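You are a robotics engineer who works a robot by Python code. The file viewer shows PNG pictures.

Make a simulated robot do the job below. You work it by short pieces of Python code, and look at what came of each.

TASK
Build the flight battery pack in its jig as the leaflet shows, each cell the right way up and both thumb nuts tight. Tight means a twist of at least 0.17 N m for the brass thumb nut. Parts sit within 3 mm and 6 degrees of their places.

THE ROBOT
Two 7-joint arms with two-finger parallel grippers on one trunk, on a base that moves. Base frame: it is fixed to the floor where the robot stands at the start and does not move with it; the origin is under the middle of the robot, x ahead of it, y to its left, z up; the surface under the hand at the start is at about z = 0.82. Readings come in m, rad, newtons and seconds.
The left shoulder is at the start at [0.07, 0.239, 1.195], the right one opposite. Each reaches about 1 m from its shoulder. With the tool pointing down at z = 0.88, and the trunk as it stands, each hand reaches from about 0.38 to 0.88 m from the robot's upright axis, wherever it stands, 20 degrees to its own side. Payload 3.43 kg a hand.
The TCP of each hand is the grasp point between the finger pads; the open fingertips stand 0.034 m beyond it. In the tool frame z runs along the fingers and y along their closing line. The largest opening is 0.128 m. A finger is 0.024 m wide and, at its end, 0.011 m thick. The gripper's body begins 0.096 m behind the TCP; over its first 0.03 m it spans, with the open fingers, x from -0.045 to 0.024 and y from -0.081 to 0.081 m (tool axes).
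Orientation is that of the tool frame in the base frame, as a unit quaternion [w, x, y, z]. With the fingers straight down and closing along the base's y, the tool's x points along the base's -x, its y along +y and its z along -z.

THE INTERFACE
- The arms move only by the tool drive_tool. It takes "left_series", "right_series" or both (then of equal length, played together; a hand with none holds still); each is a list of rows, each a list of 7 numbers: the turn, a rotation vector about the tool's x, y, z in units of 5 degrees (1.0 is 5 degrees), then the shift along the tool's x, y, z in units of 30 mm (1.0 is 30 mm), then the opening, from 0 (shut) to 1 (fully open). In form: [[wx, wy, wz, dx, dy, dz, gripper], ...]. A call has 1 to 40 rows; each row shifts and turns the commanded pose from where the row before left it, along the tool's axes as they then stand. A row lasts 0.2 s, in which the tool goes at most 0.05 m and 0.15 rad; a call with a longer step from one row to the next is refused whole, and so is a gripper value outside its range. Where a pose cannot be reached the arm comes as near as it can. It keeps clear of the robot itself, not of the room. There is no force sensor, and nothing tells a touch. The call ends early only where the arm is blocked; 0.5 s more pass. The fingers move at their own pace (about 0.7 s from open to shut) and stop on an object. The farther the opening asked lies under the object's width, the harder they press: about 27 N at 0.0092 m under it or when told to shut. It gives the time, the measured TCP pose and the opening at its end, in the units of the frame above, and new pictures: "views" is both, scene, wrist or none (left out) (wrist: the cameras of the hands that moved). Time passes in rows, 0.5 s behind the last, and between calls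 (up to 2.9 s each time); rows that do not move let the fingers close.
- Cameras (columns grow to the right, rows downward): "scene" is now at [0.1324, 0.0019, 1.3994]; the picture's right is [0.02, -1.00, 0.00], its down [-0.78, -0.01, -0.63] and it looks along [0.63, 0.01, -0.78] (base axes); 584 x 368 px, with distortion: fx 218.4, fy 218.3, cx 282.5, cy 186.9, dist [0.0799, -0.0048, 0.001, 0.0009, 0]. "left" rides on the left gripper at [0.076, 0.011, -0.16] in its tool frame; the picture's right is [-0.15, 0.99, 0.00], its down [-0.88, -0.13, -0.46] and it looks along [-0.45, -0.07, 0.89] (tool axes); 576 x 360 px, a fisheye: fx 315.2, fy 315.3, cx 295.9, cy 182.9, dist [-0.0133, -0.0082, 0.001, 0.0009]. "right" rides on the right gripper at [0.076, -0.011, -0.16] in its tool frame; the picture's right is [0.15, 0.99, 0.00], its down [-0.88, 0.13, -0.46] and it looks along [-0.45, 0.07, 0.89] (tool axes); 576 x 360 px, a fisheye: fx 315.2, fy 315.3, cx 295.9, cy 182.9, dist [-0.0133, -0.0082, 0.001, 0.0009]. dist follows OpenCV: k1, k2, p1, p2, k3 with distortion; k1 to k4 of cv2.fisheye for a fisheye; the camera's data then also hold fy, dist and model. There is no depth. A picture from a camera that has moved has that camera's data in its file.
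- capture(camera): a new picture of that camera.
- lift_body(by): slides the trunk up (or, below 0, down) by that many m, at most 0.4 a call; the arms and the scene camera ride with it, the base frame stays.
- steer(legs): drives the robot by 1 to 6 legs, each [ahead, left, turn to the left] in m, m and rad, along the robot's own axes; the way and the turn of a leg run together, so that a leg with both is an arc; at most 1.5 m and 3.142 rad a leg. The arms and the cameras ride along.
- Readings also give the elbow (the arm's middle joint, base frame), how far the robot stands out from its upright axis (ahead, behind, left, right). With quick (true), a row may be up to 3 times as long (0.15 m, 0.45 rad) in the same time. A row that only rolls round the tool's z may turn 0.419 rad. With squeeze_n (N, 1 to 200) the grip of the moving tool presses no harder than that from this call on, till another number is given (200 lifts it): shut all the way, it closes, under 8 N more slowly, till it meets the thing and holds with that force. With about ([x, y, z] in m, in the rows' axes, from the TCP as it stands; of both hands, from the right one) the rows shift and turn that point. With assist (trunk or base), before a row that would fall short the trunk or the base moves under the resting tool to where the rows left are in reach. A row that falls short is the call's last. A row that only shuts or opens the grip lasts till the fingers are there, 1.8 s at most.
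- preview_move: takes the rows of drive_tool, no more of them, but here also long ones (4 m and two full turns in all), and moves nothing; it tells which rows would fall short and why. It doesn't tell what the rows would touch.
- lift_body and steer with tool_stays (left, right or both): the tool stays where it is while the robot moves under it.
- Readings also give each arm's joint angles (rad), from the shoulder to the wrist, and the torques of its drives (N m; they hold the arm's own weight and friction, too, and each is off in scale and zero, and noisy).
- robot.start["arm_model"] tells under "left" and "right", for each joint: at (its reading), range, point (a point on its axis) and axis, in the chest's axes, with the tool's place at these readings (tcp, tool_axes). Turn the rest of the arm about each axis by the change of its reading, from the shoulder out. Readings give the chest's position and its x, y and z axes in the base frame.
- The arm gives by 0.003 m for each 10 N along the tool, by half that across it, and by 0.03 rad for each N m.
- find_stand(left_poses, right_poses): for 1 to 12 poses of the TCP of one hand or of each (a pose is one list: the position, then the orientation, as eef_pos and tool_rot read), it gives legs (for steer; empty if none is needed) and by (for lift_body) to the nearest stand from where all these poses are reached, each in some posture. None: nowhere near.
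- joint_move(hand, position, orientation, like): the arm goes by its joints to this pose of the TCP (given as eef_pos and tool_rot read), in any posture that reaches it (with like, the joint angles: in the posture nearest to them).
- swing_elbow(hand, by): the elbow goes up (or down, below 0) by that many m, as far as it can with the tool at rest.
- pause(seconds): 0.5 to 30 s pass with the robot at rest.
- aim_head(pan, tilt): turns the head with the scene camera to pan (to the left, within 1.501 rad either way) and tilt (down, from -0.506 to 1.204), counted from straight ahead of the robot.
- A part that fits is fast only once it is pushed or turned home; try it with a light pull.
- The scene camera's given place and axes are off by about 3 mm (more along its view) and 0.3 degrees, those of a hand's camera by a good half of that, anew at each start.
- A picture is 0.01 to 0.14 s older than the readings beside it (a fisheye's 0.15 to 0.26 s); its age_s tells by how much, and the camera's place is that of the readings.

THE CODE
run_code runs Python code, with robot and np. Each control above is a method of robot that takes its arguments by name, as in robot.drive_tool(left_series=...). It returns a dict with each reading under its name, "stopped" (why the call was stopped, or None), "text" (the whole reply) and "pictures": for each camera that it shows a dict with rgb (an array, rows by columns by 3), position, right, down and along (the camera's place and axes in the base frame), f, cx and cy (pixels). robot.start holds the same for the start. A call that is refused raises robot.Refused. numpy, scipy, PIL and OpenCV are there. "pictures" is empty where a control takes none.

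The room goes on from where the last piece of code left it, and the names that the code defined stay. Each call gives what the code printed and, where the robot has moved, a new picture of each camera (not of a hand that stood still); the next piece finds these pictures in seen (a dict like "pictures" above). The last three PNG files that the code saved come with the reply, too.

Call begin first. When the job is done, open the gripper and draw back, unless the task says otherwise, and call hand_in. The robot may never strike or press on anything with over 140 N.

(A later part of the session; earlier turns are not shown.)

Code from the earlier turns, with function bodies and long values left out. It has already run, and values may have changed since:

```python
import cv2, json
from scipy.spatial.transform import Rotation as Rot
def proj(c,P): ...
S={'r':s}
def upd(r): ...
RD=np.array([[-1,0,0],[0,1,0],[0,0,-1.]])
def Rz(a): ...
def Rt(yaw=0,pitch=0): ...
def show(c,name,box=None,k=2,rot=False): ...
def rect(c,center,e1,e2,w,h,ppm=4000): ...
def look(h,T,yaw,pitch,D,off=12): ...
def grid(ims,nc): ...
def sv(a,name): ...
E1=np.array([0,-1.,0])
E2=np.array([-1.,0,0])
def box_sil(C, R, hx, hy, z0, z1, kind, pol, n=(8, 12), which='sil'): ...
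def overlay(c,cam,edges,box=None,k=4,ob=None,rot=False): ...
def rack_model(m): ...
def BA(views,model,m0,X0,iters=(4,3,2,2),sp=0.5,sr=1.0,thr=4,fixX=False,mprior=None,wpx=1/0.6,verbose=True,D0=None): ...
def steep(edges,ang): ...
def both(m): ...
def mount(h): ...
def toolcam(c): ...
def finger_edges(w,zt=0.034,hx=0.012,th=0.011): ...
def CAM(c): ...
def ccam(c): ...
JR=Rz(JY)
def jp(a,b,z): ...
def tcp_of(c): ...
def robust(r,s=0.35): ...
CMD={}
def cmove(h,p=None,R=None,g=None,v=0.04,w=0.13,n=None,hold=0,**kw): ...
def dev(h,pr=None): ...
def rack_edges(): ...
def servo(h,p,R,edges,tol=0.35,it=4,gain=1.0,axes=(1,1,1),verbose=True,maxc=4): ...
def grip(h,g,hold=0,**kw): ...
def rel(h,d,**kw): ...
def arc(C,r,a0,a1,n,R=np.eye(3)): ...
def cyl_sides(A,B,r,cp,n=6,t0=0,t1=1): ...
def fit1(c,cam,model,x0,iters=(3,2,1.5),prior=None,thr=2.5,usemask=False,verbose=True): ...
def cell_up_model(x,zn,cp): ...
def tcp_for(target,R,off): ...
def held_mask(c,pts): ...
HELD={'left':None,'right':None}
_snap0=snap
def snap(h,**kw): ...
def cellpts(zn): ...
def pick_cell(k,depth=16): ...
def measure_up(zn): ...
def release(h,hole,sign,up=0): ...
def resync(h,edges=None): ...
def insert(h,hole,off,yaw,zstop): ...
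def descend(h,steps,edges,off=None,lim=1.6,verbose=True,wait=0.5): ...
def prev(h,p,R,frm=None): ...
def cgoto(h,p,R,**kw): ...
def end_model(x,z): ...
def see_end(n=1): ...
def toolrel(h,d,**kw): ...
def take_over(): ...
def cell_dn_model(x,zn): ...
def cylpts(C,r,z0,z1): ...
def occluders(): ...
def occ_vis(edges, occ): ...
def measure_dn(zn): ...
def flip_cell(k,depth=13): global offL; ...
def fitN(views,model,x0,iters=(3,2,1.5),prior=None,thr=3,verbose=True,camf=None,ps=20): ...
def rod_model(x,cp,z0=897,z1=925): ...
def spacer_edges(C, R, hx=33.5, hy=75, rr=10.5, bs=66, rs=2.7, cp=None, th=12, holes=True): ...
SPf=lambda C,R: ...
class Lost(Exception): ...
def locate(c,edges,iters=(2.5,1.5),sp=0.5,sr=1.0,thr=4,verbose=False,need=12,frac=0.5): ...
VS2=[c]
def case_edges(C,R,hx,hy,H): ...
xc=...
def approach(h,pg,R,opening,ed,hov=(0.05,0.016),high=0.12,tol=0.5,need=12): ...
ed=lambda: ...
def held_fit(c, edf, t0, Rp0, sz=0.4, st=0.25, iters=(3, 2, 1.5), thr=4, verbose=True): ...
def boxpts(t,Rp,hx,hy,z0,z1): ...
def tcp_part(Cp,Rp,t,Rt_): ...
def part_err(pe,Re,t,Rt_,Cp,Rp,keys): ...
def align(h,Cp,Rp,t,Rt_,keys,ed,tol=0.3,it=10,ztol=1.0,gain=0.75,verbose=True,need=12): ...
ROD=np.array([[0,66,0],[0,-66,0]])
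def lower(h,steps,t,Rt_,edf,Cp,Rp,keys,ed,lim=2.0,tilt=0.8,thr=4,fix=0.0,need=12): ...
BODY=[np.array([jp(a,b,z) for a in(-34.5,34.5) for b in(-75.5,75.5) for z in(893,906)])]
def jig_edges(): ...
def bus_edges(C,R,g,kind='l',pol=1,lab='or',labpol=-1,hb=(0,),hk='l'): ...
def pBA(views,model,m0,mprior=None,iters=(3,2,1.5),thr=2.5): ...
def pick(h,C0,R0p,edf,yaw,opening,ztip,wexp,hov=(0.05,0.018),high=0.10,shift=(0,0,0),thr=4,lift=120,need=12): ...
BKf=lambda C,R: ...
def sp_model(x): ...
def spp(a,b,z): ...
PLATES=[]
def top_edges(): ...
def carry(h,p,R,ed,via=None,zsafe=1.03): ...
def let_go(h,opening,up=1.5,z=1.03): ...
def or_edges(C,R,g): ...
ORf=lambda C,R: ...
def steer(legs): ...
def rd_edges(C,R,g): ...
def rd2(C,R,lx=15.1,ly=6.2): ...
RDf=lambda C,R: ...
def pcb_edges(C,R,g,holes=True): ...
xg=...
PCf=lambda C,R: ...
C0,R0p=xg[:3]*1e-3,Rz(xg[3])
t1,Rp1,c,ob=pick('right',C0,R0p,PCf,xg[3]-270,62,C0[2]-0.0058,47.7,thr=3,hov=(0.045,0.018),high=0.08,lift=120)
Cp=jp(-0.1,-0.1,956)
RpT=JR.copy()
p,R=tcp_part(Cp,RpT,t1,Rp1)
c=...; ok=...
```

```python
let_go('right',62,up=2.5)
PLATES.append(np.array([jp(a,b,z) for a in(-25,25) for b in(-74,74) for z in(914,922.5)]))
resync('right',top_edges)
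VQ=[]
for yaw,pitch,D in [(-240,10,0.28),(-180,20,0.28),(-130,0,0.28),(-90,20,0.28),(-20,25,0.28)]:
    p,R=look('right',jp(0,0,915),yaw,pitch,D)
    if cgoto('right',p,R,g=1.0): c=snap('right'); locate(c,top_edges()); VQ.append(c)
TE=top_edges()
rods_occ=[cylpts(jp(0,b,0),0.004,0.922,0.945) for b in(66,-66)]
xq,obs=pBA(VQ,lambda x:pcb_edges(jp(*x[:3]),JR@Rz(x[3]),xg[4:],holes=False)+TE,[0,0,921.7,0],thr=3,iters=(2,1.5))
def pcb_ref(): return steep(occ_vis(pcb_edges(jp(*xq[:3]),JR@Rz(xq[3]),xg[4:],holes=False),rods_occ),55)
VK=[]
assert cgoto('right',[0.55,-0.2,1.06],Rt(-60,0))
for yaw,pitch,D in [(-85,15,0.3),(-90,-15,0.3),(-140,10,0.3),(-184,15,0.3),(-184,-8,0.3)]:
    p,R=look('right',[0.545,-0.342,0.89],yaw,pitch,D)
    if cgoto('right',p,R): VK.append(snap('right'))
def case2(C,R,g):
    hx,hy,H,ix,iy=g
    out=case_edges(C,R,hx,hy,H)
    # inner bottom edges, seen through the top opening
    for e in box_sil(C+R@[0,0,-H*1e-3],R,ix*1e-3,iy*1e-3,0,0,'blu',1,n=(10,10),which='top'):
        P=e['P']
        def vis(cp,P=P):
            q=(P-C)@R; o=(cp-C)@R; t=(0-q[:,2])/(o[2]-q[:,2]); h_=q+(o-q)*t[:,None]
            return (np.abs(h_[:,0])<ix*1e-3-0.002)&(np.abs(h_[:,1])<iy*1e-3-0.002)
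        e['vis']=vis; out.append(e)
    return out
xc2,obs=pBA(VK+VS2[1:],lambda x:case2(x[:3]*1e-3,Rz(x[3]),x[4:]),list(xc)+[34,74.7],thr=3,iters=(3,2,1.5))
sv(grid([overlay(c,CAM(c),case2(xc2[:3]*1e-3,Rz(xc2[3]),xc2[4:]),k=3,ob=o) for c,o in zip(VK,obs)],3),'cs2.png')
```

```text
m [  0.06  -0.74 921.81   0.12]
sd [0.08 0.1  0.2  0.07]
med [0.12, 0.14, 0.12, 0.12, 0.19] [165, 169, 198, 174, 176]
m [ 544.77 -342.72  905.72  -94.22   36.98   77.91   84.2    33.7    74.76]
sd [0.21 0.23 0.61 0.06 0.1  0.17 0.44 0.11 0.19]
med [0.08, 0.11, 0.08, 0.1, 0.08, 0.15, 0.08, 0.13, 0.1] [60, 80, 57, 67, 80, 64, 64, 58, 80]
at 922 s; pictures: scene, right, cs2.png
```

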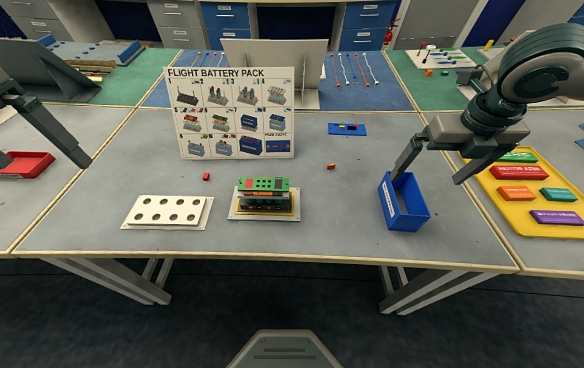

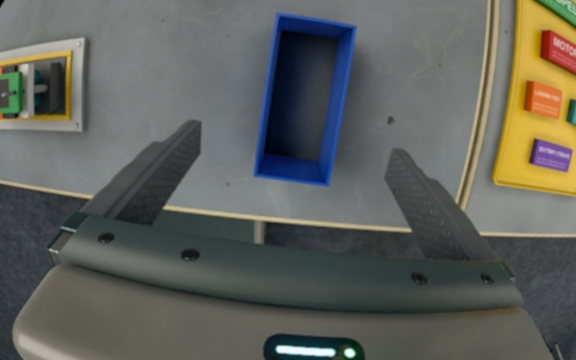

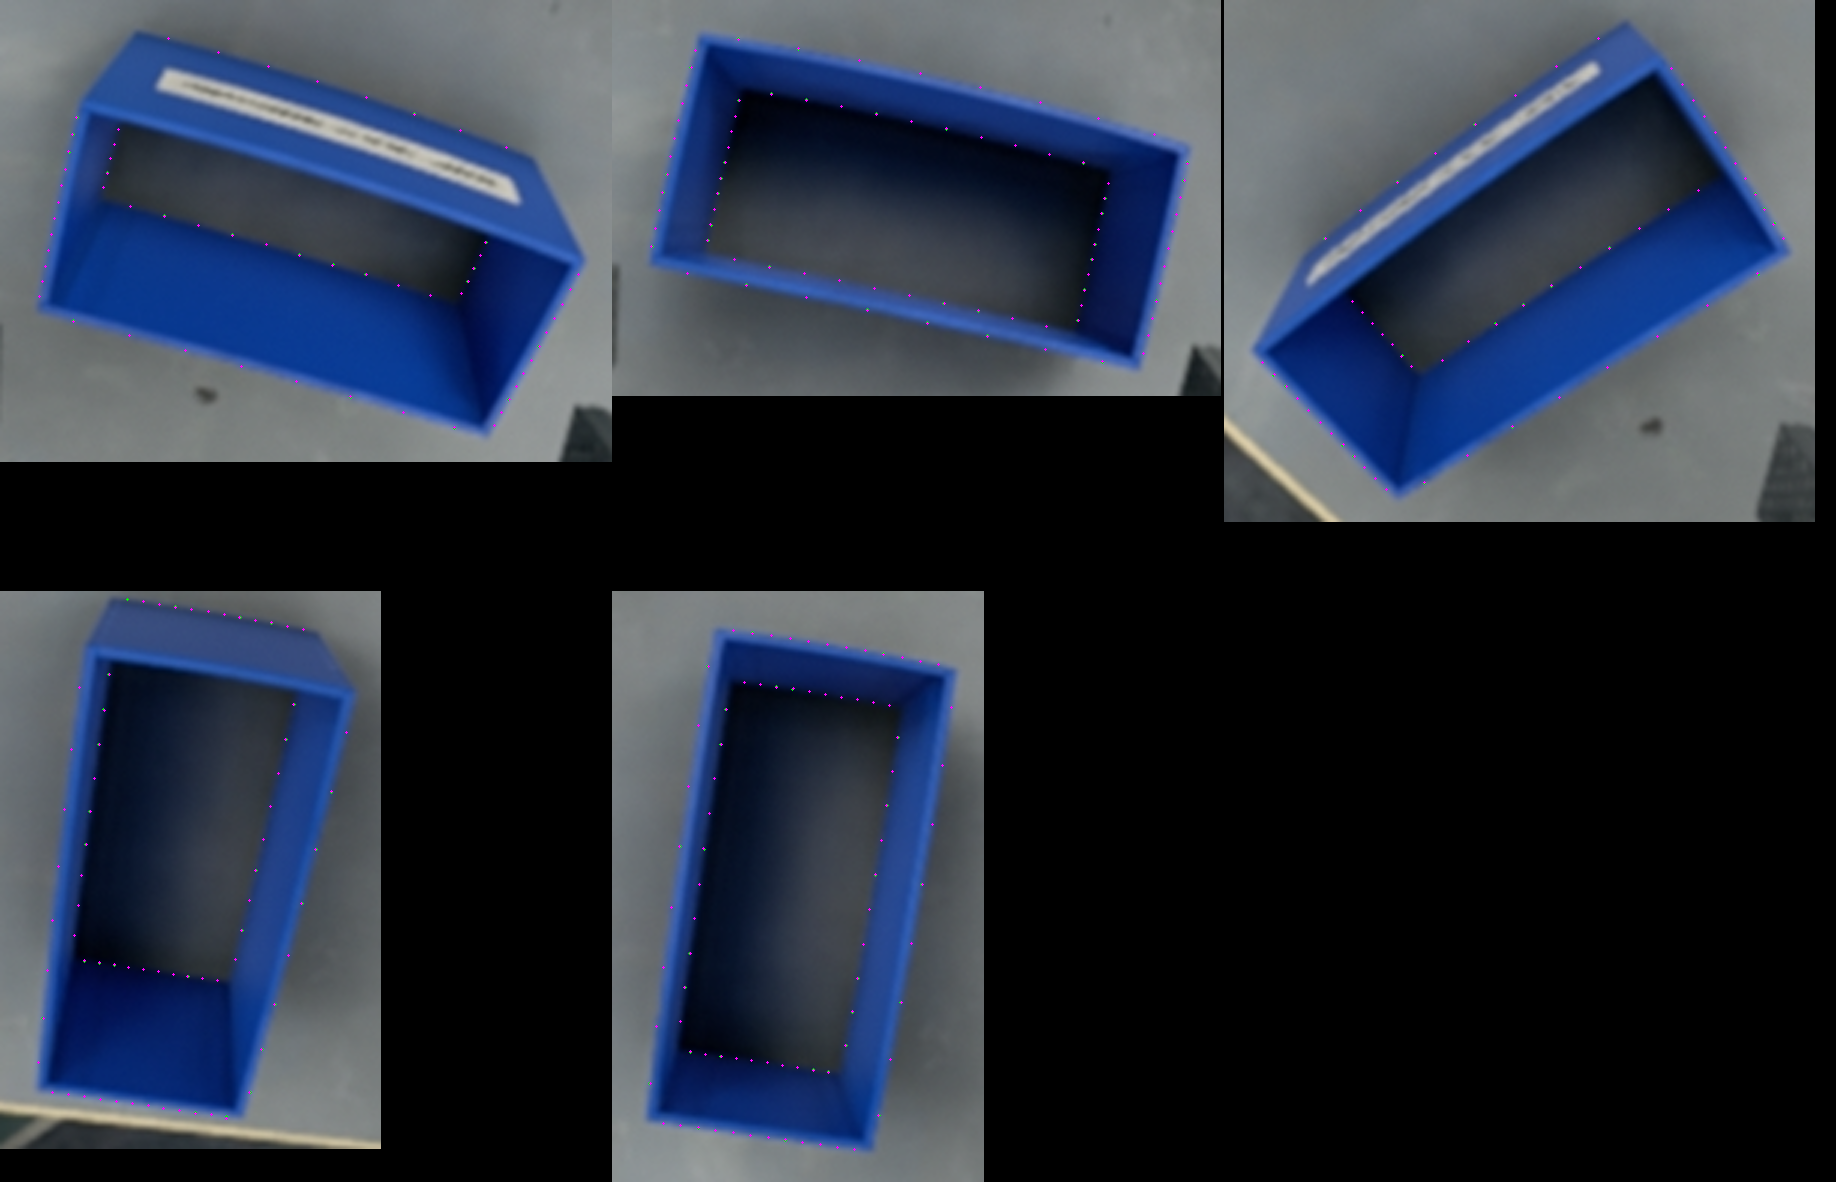

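```python
gC=np.array(xc2[4:]); gC[2]=85.0
CSf=lambda C,R:case2(C,R,gC)
C0,R0p=xc2[:3]*1e-3,Rz(xc2[3]); resync('right')
t1,Rp1,c,ob=pick('right',C0,R0p,CSf,xc2[3]-90,92,C0[2]-0.040,73.5,thr=3,hov=(0.07,0.048,0.012),high=0.10,lift=150)
sv(overlay(c,toolcam(c),CSf(t1,Rp1),k=4,ob=ob),'cs3.png'); print(np.degrees(Rot.from_matrix(Rp1).as_euler('zyx')))
```

```text
hover 0.07 err [-0.03  0.27 -0.63] [-0.04  0.14 -0.07] d [-0.3  0.5  0.   0.6  0.  -0. ] n 70
 hover 0.048 err [-0.08  0.47  0.37] [-0.02  0.1  -0.07] d [ 0.9  0.2  0.4  0.2 -0.7  0.2] n 70
 hover 0.012 err [-0.05 -0.35 -1.15] [-0.09  0.29  0.39] d [-0.  -0.1  0.3 -0.2  0.   0.2] n 55
 down err [-0.11 -0.53  0.39] [-0.11  0.3   0.46]
 width 0.073 t0 [ 0.05 -0.53 -5.61]
 fit [ 0.2   0.18 -0.04 -0.01 -0.08 -0.08] n 50 / 120 med 0.09
 fit [ 0.16  0.15  0.08 -0.04  0.15 -0.15] n 50 / 120 med 0.25
 in hand [ 0.21  0.15 -5.56] w 0.0729
[ -90.3081   -0.4459 -179.9079]
at 937 s; pictures: scene, right, cs3.png
```

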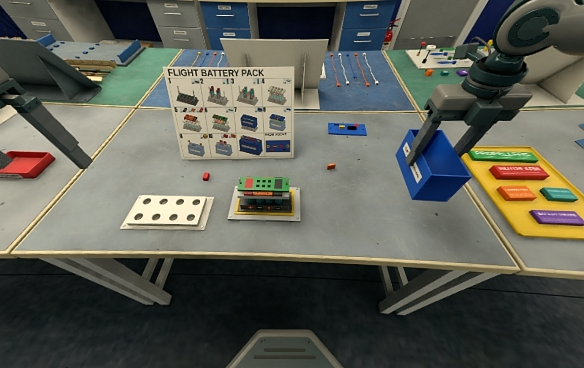

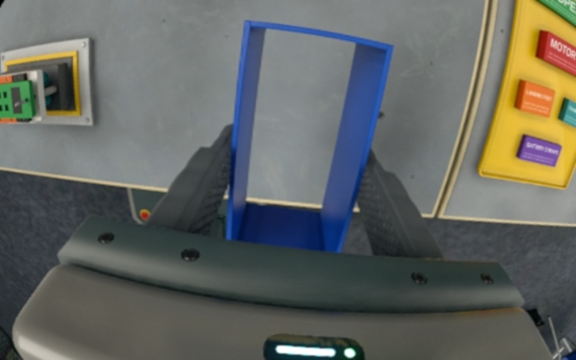

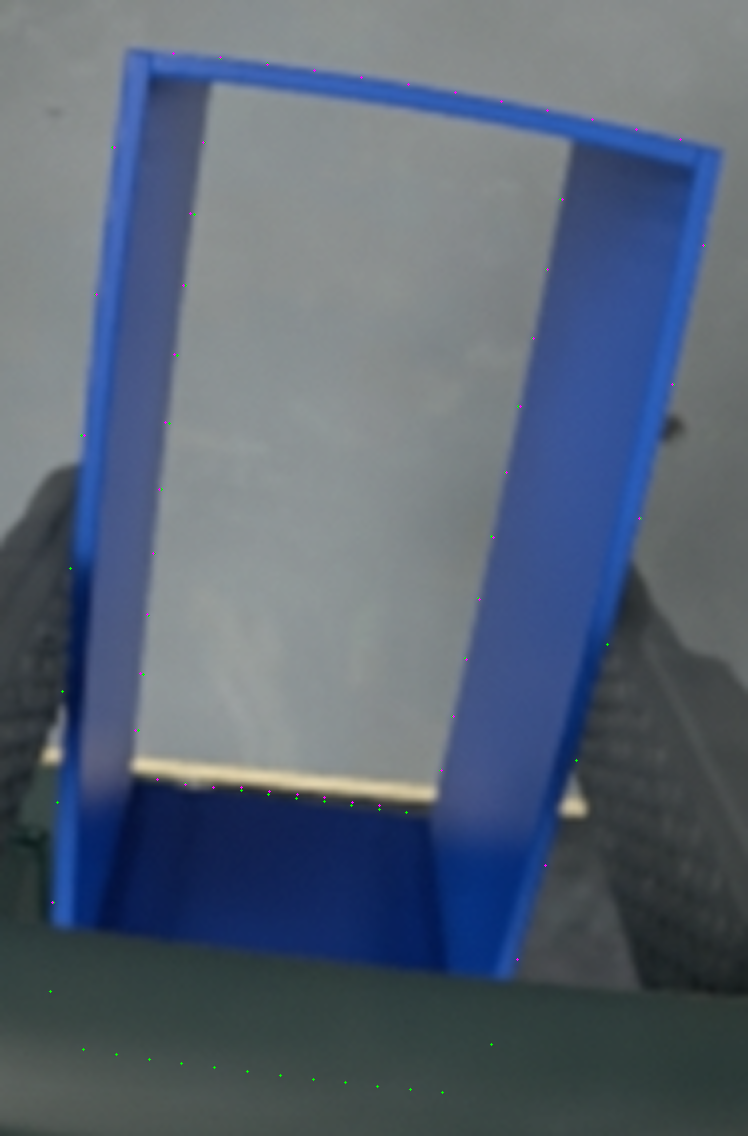

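```python
def snap(h,**kw):
    c=_snap0(h,**kw)
    if callable(HELD[h]): HELD[h](c)
    elif HELD[h] is not None: held_mask(c,HELD[h])
    return c
def ring(t,Rp,hx,hy,z,n=12):
    pts=[];cs=[(-hx,-hy),(hx,-hy),(hx,hy),(-hx,hy)]
    for i in range(4):
        a=np.array(cs[i]);b=np.array(cs[(i+1)%4])
        for s_ in np.arange(n)/n: pts.append(t+Rp@np.r_[a+(b-a)*s_,z]*1e-3)
    return np.array(pts)
def case_mask(c):
    tc=toolcam(c); P=lambda *a:proj(tc,ring(t1,Rp1,*a)).round().astype(np.int32)
    def poly(p): m_=np.zeros_like(c['mask']); cv2.fillPoly(m_,[p],1); return m_
    outer=poly(P(38.5,79.5,0)); inner=poly(P(33,74,0))&poly(P(32,73,-86))
    c['mask']&=(1-outer)|inner
assert cgoto('right',[0.6,-0.2,1.06],Rt(-92,0),v=0.03,w=0.11)
c=snap('right'); t1,Rp1,ob=held_fit(c,CSf,t1,Rp1,thr=3); print(t1,np.degrees(Rot.from_matrix(Rp1).as_euler('zyx')))
sv(overlay(c,toolcam(c),CSf(t1,Rp1),k=3,ob=ob),'cs3.png')
HELD['right']=case_mask
def stack_edges(): return top_edges()+pcb_ref()
Cp=jp(-0.15,0.1,926+86); RpT=JR@Rz(0.18); p,R=tcp_part(Cp,RpT,t1,Rp1); print(p)
assert cgoto('right',[0.6,-0.2,1.07],R); assert cgoto('right',np.r_[p[:2],1.06],R,v=0.03)
c=snap('right'); CMD['right']=locate(c,stack_edges(),verbose=True)
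im=c['rgb'].copy(); im[c['mask']==0]//=2
sv(overlay(dict(c,rgb=im),CAM(c),stack_edges(),k=4,ob=c['ob'],box=(170,0,440,260)),'cs4.png')
```

```text
fit [ 0.    0.24 -0.21 -0.01 -0.36 -0.05] n 51 / 120 med 0.18
[ 0.0002  0.0004 -0.0058] [ -90.2557   -0.0817 -179.9213]
[0.5615 0.0593 1.0062]
 locate [ 0.55  0.41  0.06  0.36 -0.53  0.11] 167 of 169 med 0.15
at 945 s; pictures: scene, right, cs3.png, cs4.png
```

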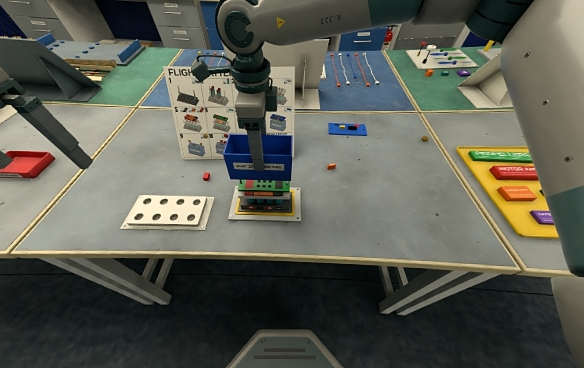

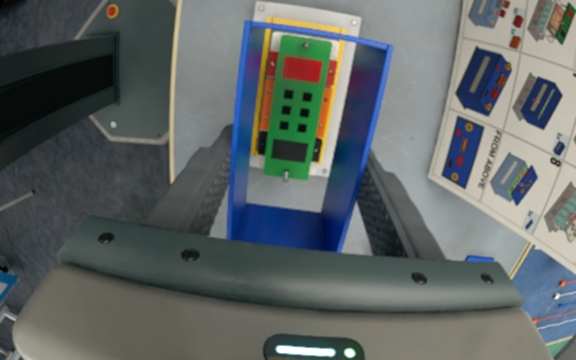

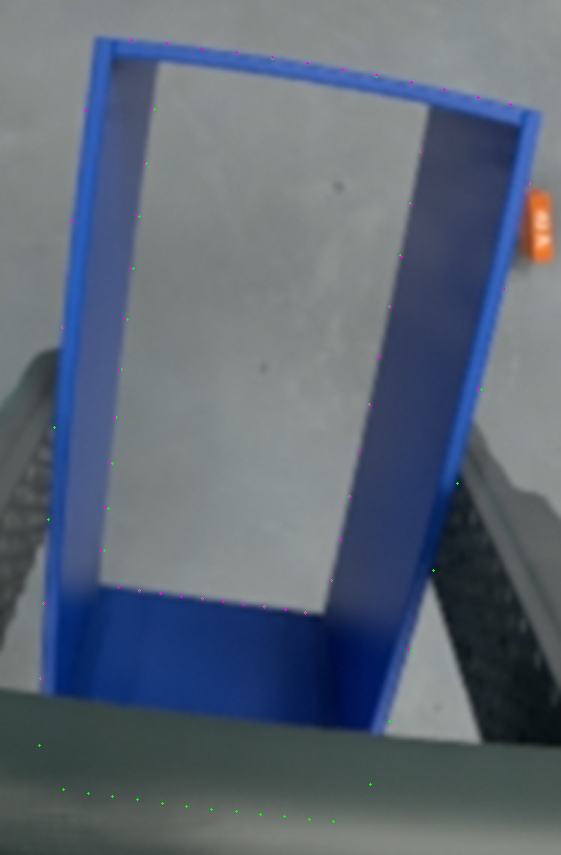

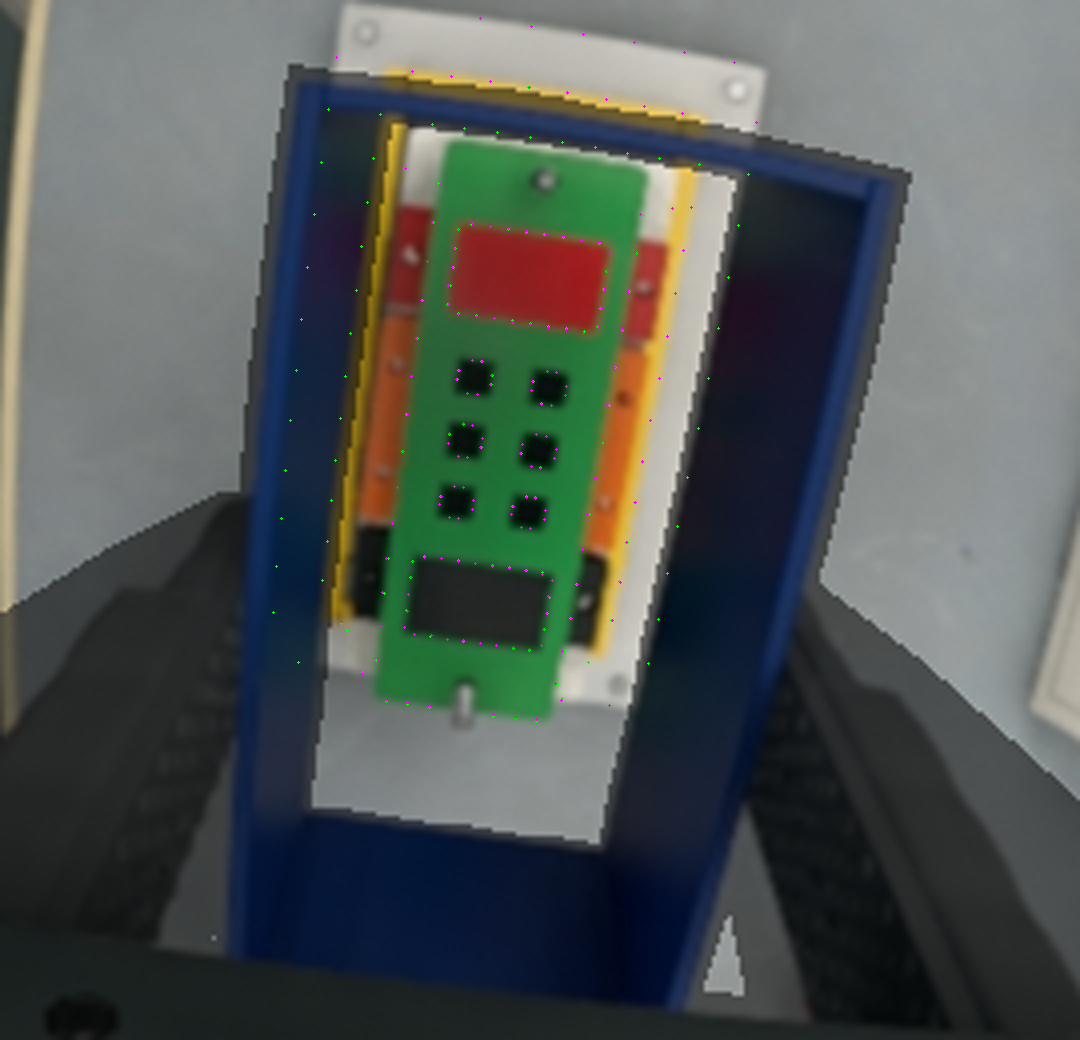

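```python
t1=np.array([0.2,0.2,-5.7])*1e-3; Rp1=Rot.from_euler('zyx',[-90.28,-0.25,-179.92],degrees=True).as_matrix()
p,R=tcp_part(Cp,RpT,t1,Rp1)
cmove('right',p+[0,0,0.022],R,v=0.012); c=snap('right'); CMD['right']=locate(c,stack_edges(),verbose=True); cmove('right',p,R,v=0.006)
KB=np.array([[34,75,-86],[-34,-75,-86]])
good,c,pe,Re,E=align('right',Cp,RpT,t1,Rp1,KB,stack_edges,tol=0.5,it=8,verbose=2)
assert np.abs(E[:,:2]).max()<0.9
ok,c,pe,Re=lower('right',[3,3,3,2,2,3,3,2,2,3],t1,Rp1,CSf,Cp,RpT,KB,stack_edges,lim=2.2,tilt=2,thr=3,fix=0.5)
show(c,'cs4.png',(200,0,420,260),4)
```

```text
locate [ 0.19  0.33 -0.4   0.09  0.09  0.16] 165 of 167 med 0.18
  align 0 [[-0.61, 0.57, -0.11], [0.24, 0.19, -0.2]] n 158 d [-0.9  0.3 -0.5  0.1  1.1 -0.3]
  align 1 [[0.16, -0.73, -0.71], [-0.27, -0.53, -0.42]] n 154 d [ 0.3 -0.4 -0.4 -0.7 -0.  -0.1]
  align 2 [[0.32, 0.07, -0.51], [-0.14, 0.27, -0.1]] n 155 d [ 0.7 -0.4 -0.3 -0.7 -0.3  0.1]
  down 3 lag z 0.2 z 1008.9 xy [[0.66, -0.03], [0.27, 0.14]] slip [0.3 0.1 0.4] tilt [ 0.6 -0.5  0.1] w 0.0729
  down 3 lag z -0.6 z 1005.1 xy [[0.73, -0.09], [0.38, 0.07]] slip [0.3 0.  0.3] tilt [ 0.4 -0.3  0.1] w 0.0729
  down 3 lag z -0.2 z 1002.5 xy [[0.26, 0.03], [-0.1, 0.19]] slip [ 0.3 -0.2 -0.1] tilt [-0.1 -0.7  0.3] w 0.0729
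  down 2 lag z -0.4 z 1000.3 xy [[0.29, 0.16], [-0.06, 0.32]] slip [ 0.3 -0.1 -0.6] tilt [-0.2 -1.3  0.2] w 0.0729
  down 2 lag z -0.3 z 998.4 xy [[-0.14, 0.14], [-0.58, 0.33]] slip [ 0.3 -0.2 -0. ] tilt [-0.1 -0.5  0.2] w 0.0729
  down 3 lag z -0.2 z 995.5 xy [[0.33, -0.48], [-0.1, -0.29]] slip [ 0.4 -0.2 -0.1] tilt [-0.1 -0.7  0.3] w 0.0729
  down 3 lag z 0.0 z 992.7 xy [[0.36, -0.51], [0.1, -0.39]] slip [ 0.4 -0.3 -0.1] tilt [-0.4 -0.6  0.4] w 0.0729
  down 2 lag z 0.8 z 991.5 xy [[0.64, -0.39], [0.3, -0.23]] slip [ 0.4 -0.4 -0.2] tilt [-0.3 -0.6  0.5] w 0.0729
  down 2 lag z -0.0 z 988.7 xy [[0.47, 0.04], [-0.26, 0.37]] slip [0.3 0.  0.3] tilt [ 0.4 -0.5  0.2] w 0.0729
  down 3 lag z 0.2 z 985.9 xy [[-0.02, 0.19], [-0.72, 0.51]] slip [ 0.5  0.4 -0.1] tilt [ 0.6 -1.3 -0.2] w 0.0729
at 962 s; pictures: scene, right, cs4.png
```

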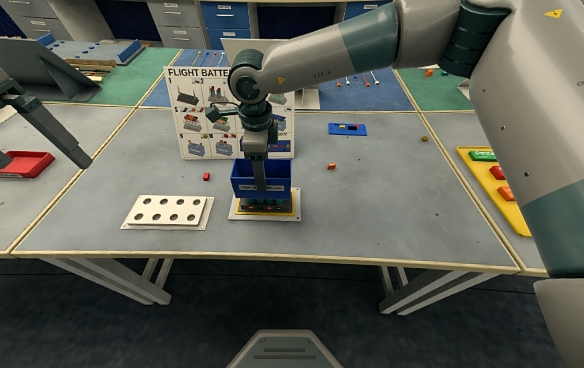

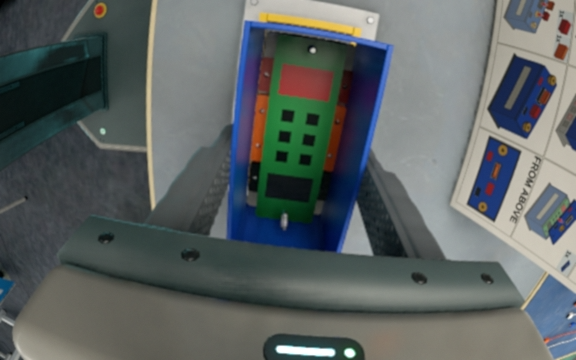

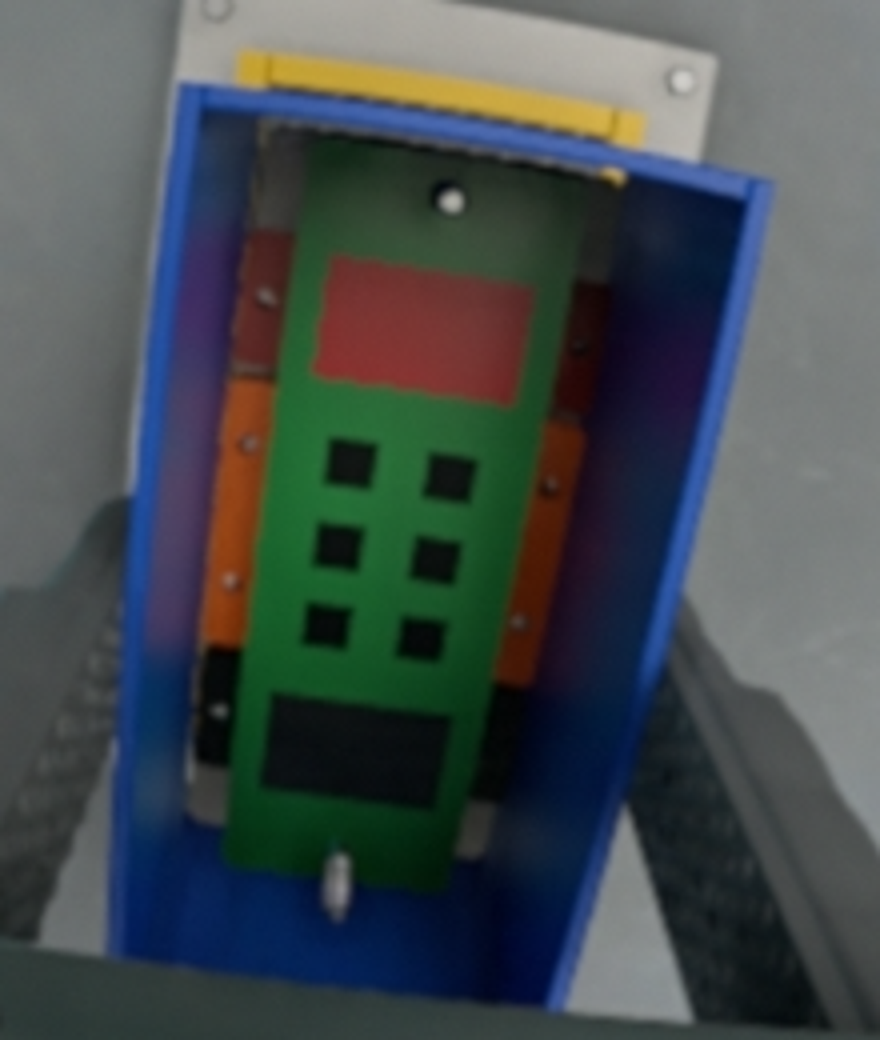

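```python
def case_mask(c):
    tc=toolcam(c); P=lambda *a:proj(tc,ring(t1,Rp1,*a)).round().astype(np.int32)
    def poly(p): m_=np.zeros_like(c['mask']); cv2.fillPoly(m_,[p],1); return m_
    depth=np.clip((c['p'][2]+0.0057-0.922)*1e3,1,86)
    outer=poly(P(38.5,79.5,0)); inner=poly(P(33,74,0))&poly(P(32,72,-depth))
    c['mask']&=(1-outer)|inner
HELD['right']=case_mask
RIMf=lambda C,R:box_sil(C,R,gC[0]*1e-3,gC[1]*1e-3,0,0,'blu',-1,n=(12,12),which='top')
Cp=jp(0,0,1012); RpT=JR@Rz(0.08)
ok,c,pe,Re=lower('right',[9,9,9,7,3,2,2,3],t1,Rp1,RIMf,Cp,RpT,KB,stack_edges,lim=2.5,tilt=2,thr=3,fix=0.5)
if ok: ok,c,pe,Re=lower('right',[6,6,4,3,2,1.5,1.5],t1,Rp1,RIMf,Cp,RpT,KB,stack_edges,lim=2.2,tilt=2,thr=3,fix=0.3)
show(c,'cs4.png',(200,0,420,260),4)
```

```text
down 9 lag z -0.3 z 976.6 xy [[0.06, -0.01], [-0.28, 0.14]] slip [0.5 0.2 0.7] tilt [ 0.7 -0.   0.1] w 0.0729
  down 9 lag z -0.6 z 967.3 xy [[0.47, 0.05], [0.08, 0.23]] slip [0.5 0.2 0.7] tilt [0.7 0.  0.1] w 0.0729
  down 9 lag z -0.5 z 958.4 xy [[0.35, -0.13], [-0.08, 0.07]] slip [0.7 0.2 0.7] tilt [0.7 0.  0.1] w 0.0729
  down 7 lag z 0.1 z 952.0 xy [[0.52, -0.06], [0.13, 0.12]] slip [0.8 0.1 0.7] tilt [ 0.6 -0.   0.1] w 0.0729
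  down 3 lag z -0.8 z 948.1 xy [[-0.11, -0.16], [-0.53, 0.03]] slip [0.8 0.2 0.7] tilt [0.6 0.  0. ] w 0.0729
  down 2 lag z -0.6 z 946.3 xy [[0.09, -0.27], [-0.33, -0.08]] slip [0.8 0.2 0.7] tilt [0.6 0.1 0. ] w 0.0729
  down 2 lag z -1.1 z 943.8 xy [[0.14, -0.23], [-0.28, -0.03]] slip [0.9 0.2 0.7] tilt [0.6 0.  0. ] w 0.0729
  down 3 lag z -0.5 z 941.4 xy [[0.29, -0.23], [-0.17, -0.02]] slip [0.9 0.2 0.7] tilt [0.7 0.1 0. ] w 0.0729
  down 6 lag z -0.2 z 935.2 xy [[0.46, -0.45], [0.16, -0.31]] slip [1.2 0.2 0.6] tilt [ 0.5 -0.   0. ] w 0.0729
  down 6 lag z -0.4 z 928.9 xy [[0.48, -0.13], [0.07, 0.06]] slip [1.  0.2 0.7] tilt [0.6 0.  0.1] w 0.0729
  down 4 lag z -0.1 z 925.2 xy [[0.47, -0.19], [0.16, -0.05]] slip [1.1 0.1 0.7] tilt [0.6 0.1 0.1] w 0.0729
  down 3 lag z 0.3 z 922.7 xy [[0.56, -0.18], [0.19, -0.01]] slip [1.3 0.2 0.7] tilt [0.6 0.1 0. ] w 0.0729
  down 2 lag z 1.0 z 921.4 xy [[0.77, -0.06], [0.42, 0.1]] slip [1.2 0.2 0.7] tilt [0.6 0.  0. ] w 0.0729
  down 1.5 lag z 2.5 z 921.4 xy [[0.75, -0.11], [0.38, 0.06]] slip [1.2 0.2 0.7] tilt [0.7 0.2 0. ] w 0.0729
at 980 s; pictures: scene, right, cs4.png
```

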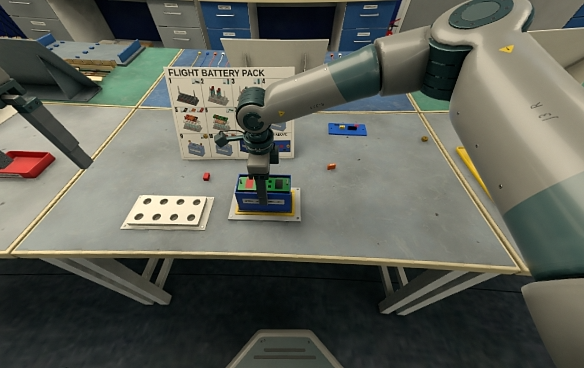

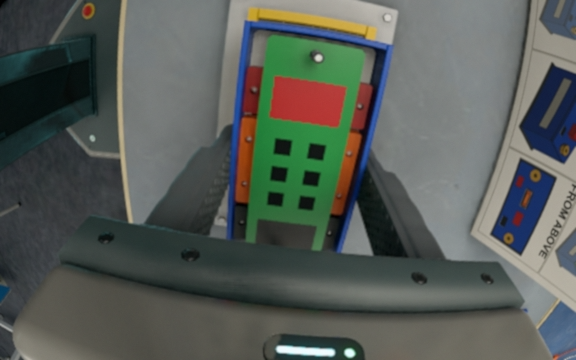

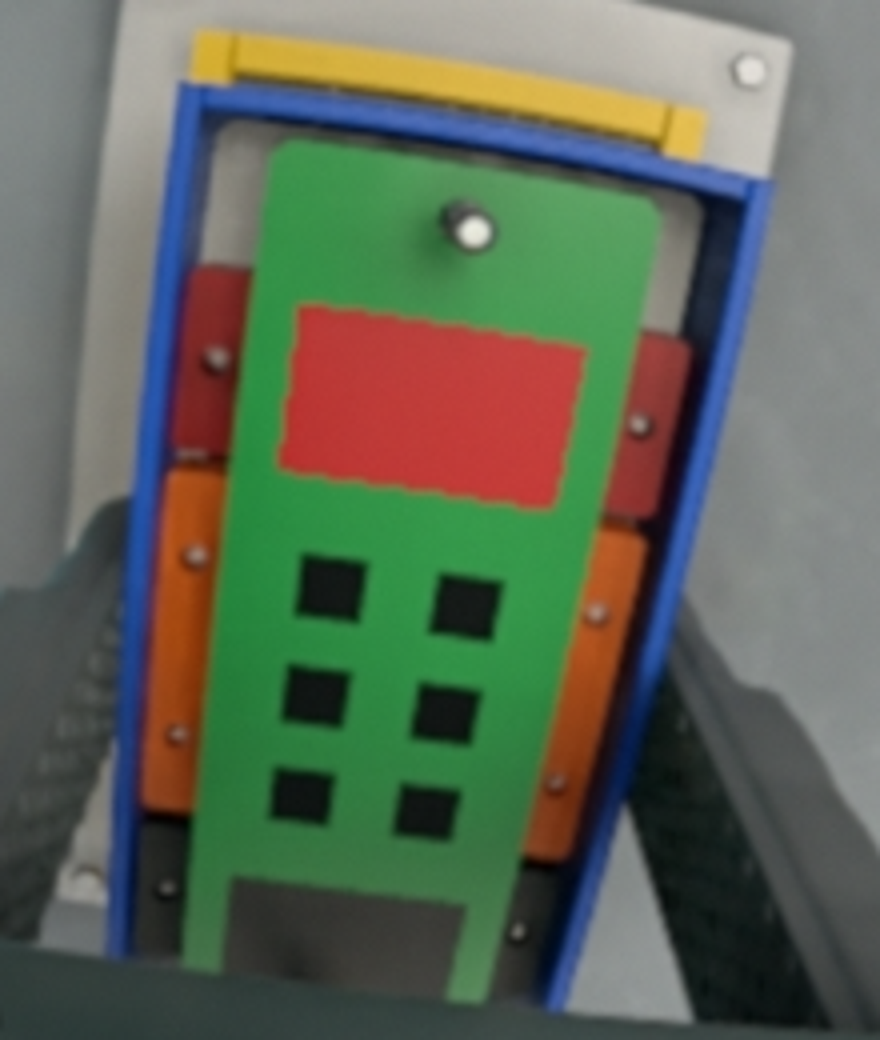

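```python
rel('right',(0,0,2)); grip('right',92/128,hold=2); HELD['right']=None
rel('right',(0,0,55),v=0.012); cmove('right',np.r_[CMD['right'][0][:2],1.03])
BODY[:]=[np.array([jp(a,b,z) for a in(-38.5,38.5) for b in(-79.5,79.5) for z in(836.5,922.5)])]
def stack_edges(): return jig_edges()+pcb_ref()
resync('right',stack_edges)
VQ2=[]
for yaw,pitch,D in [(-130,10,0.28),(-90,25,0.28),(-20,0,0.28),(0,42,0.3)]:
    p,R=look('right',jp(0,0,905),yaw,pitch,D); p[2]=max(p[2],1.0)
    if cgoto('right',p,R,g=1.0): c=snap('right'); locate(c,stack_edges(),verbose=True); VQ2.append(c)
xk2,obs=fitN(VQ2,lambda x,cp:box_sil(jp(*x[:3]),JR@Rz(x[3]),gC[0]*1e-3,gC[1]*1e-3,0,0,'blu',-1,which='far'),[0,0,921.4,0])
show(c,'cs5.png',(170,20,420,220),5,rot=True)
```

```text
locate [ 0.39 -0.16 -0.53 -0.16 -0.02  0.21] 152 of 152 med 0.1
 locate [-0.21 -0.53 -0.07 -0.59  0.39  0.15] 164 of 164 med 0.14
 locate [ 0.63 -0.29 -0.09 -0.   -0.8   0.04] 160 of 162 med 0.13
 locate [ 0.02  0.33  0.26  0.48 -0.1   0.33] 46 of 46 med 0.13
 fit [ -0.08   0.45 921.89  -0.  ] sd [0.1  0.12 0.15 0.12] n 107 med 0.18
at 995 s; pictures: scene, right, cs5.png
```

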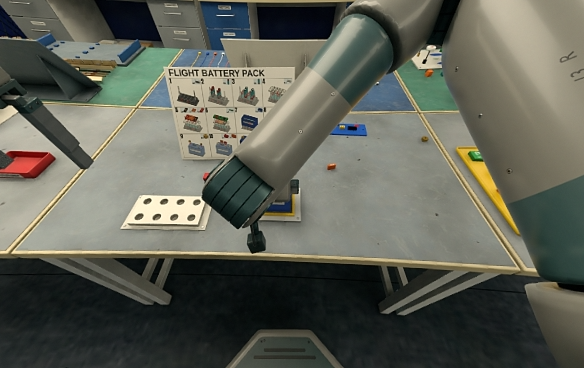

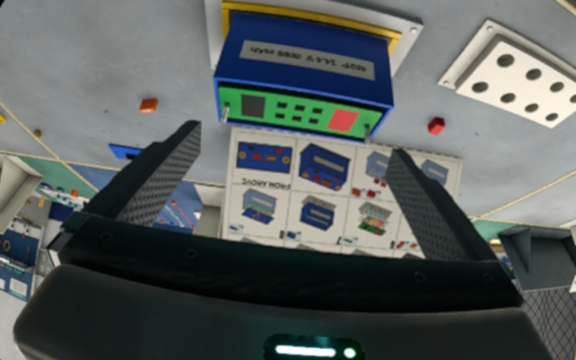

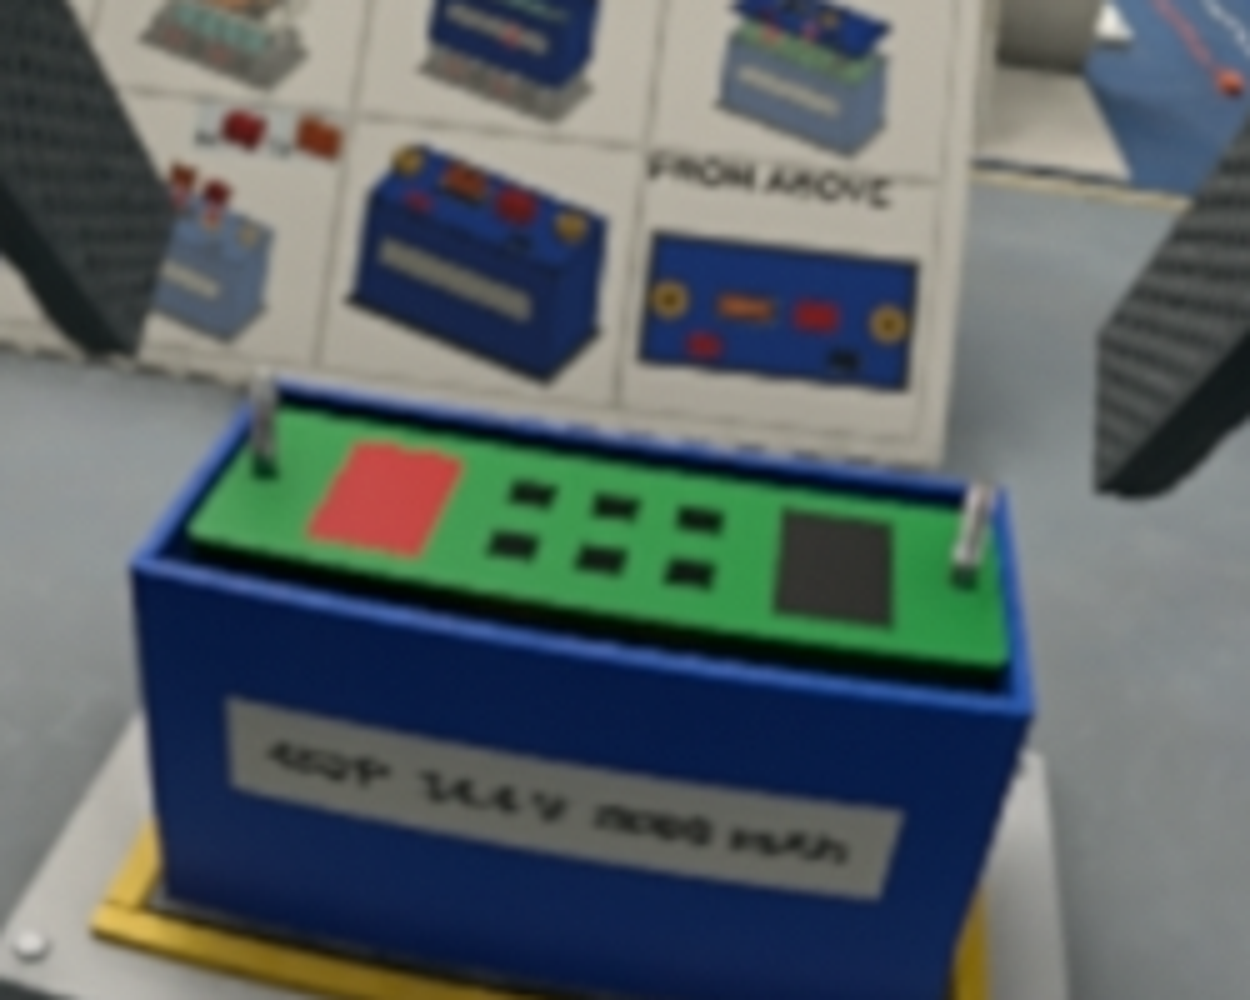

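```python
assert cgoto('right',[0.54,-0.05,1.08],Rt(-20,15)); assert cgoto('right',[0.57,-0.32,1.08],Rt(-45,0))
print(S['r']['right_elbow'],S['r']['right_joint angles'],S['r']['left_eef_pos'])
r=upd(robot.swing_elbow(hand='right',by=-0.1)); print(r['right_elbow'],r['right_joint angles'])
r=steer([[0.24,0,0]])
LD=np.array([0.945,-0.27,0.826]); VLd=[]
for yaw,pitch,D in [(-20,25,0.29),(-10,0,0.28),(-70,20,0.29),(-95,0,0.27),(-95,-22,0.29),(-160,12,0.29)]:
    p,R=look('right',LD,yaw,pitch,D); print(p)
    if cgoto('right',p,R): VLd.append(snap('right'))
sv(grid([rect(ccam(c),LD,E1,E2,0.18,0.11,4500) for c in VLd],2),'ld.png')
```

```text
[0.3404, -0.5748, 1.3015] [2.0, 0.972, -1.815, 1.934, -1.306, 1.587, -1.415] [0.4716, 0.4512, 1.1186]
[0.3653, -0.573, 1.2095] [1.56, 0.958, -1.223, 1.937, -1.45, 1.883, -1.351]
base [0.2651, -0.0044, -0.002]
[ 0.9081 -0.2603  0.9447]
[ 0.962  -0.276   0.9399]
[ 0.9323 -0.2453  0.9476]
[ 0.9408 -0.2896  0.9301]
[ 0.9362 -0.3304  0.9348]
[ 0.9535 -0.2632  0.9502]
at 1018 s; pictures: scene, right, left, ld.png
```

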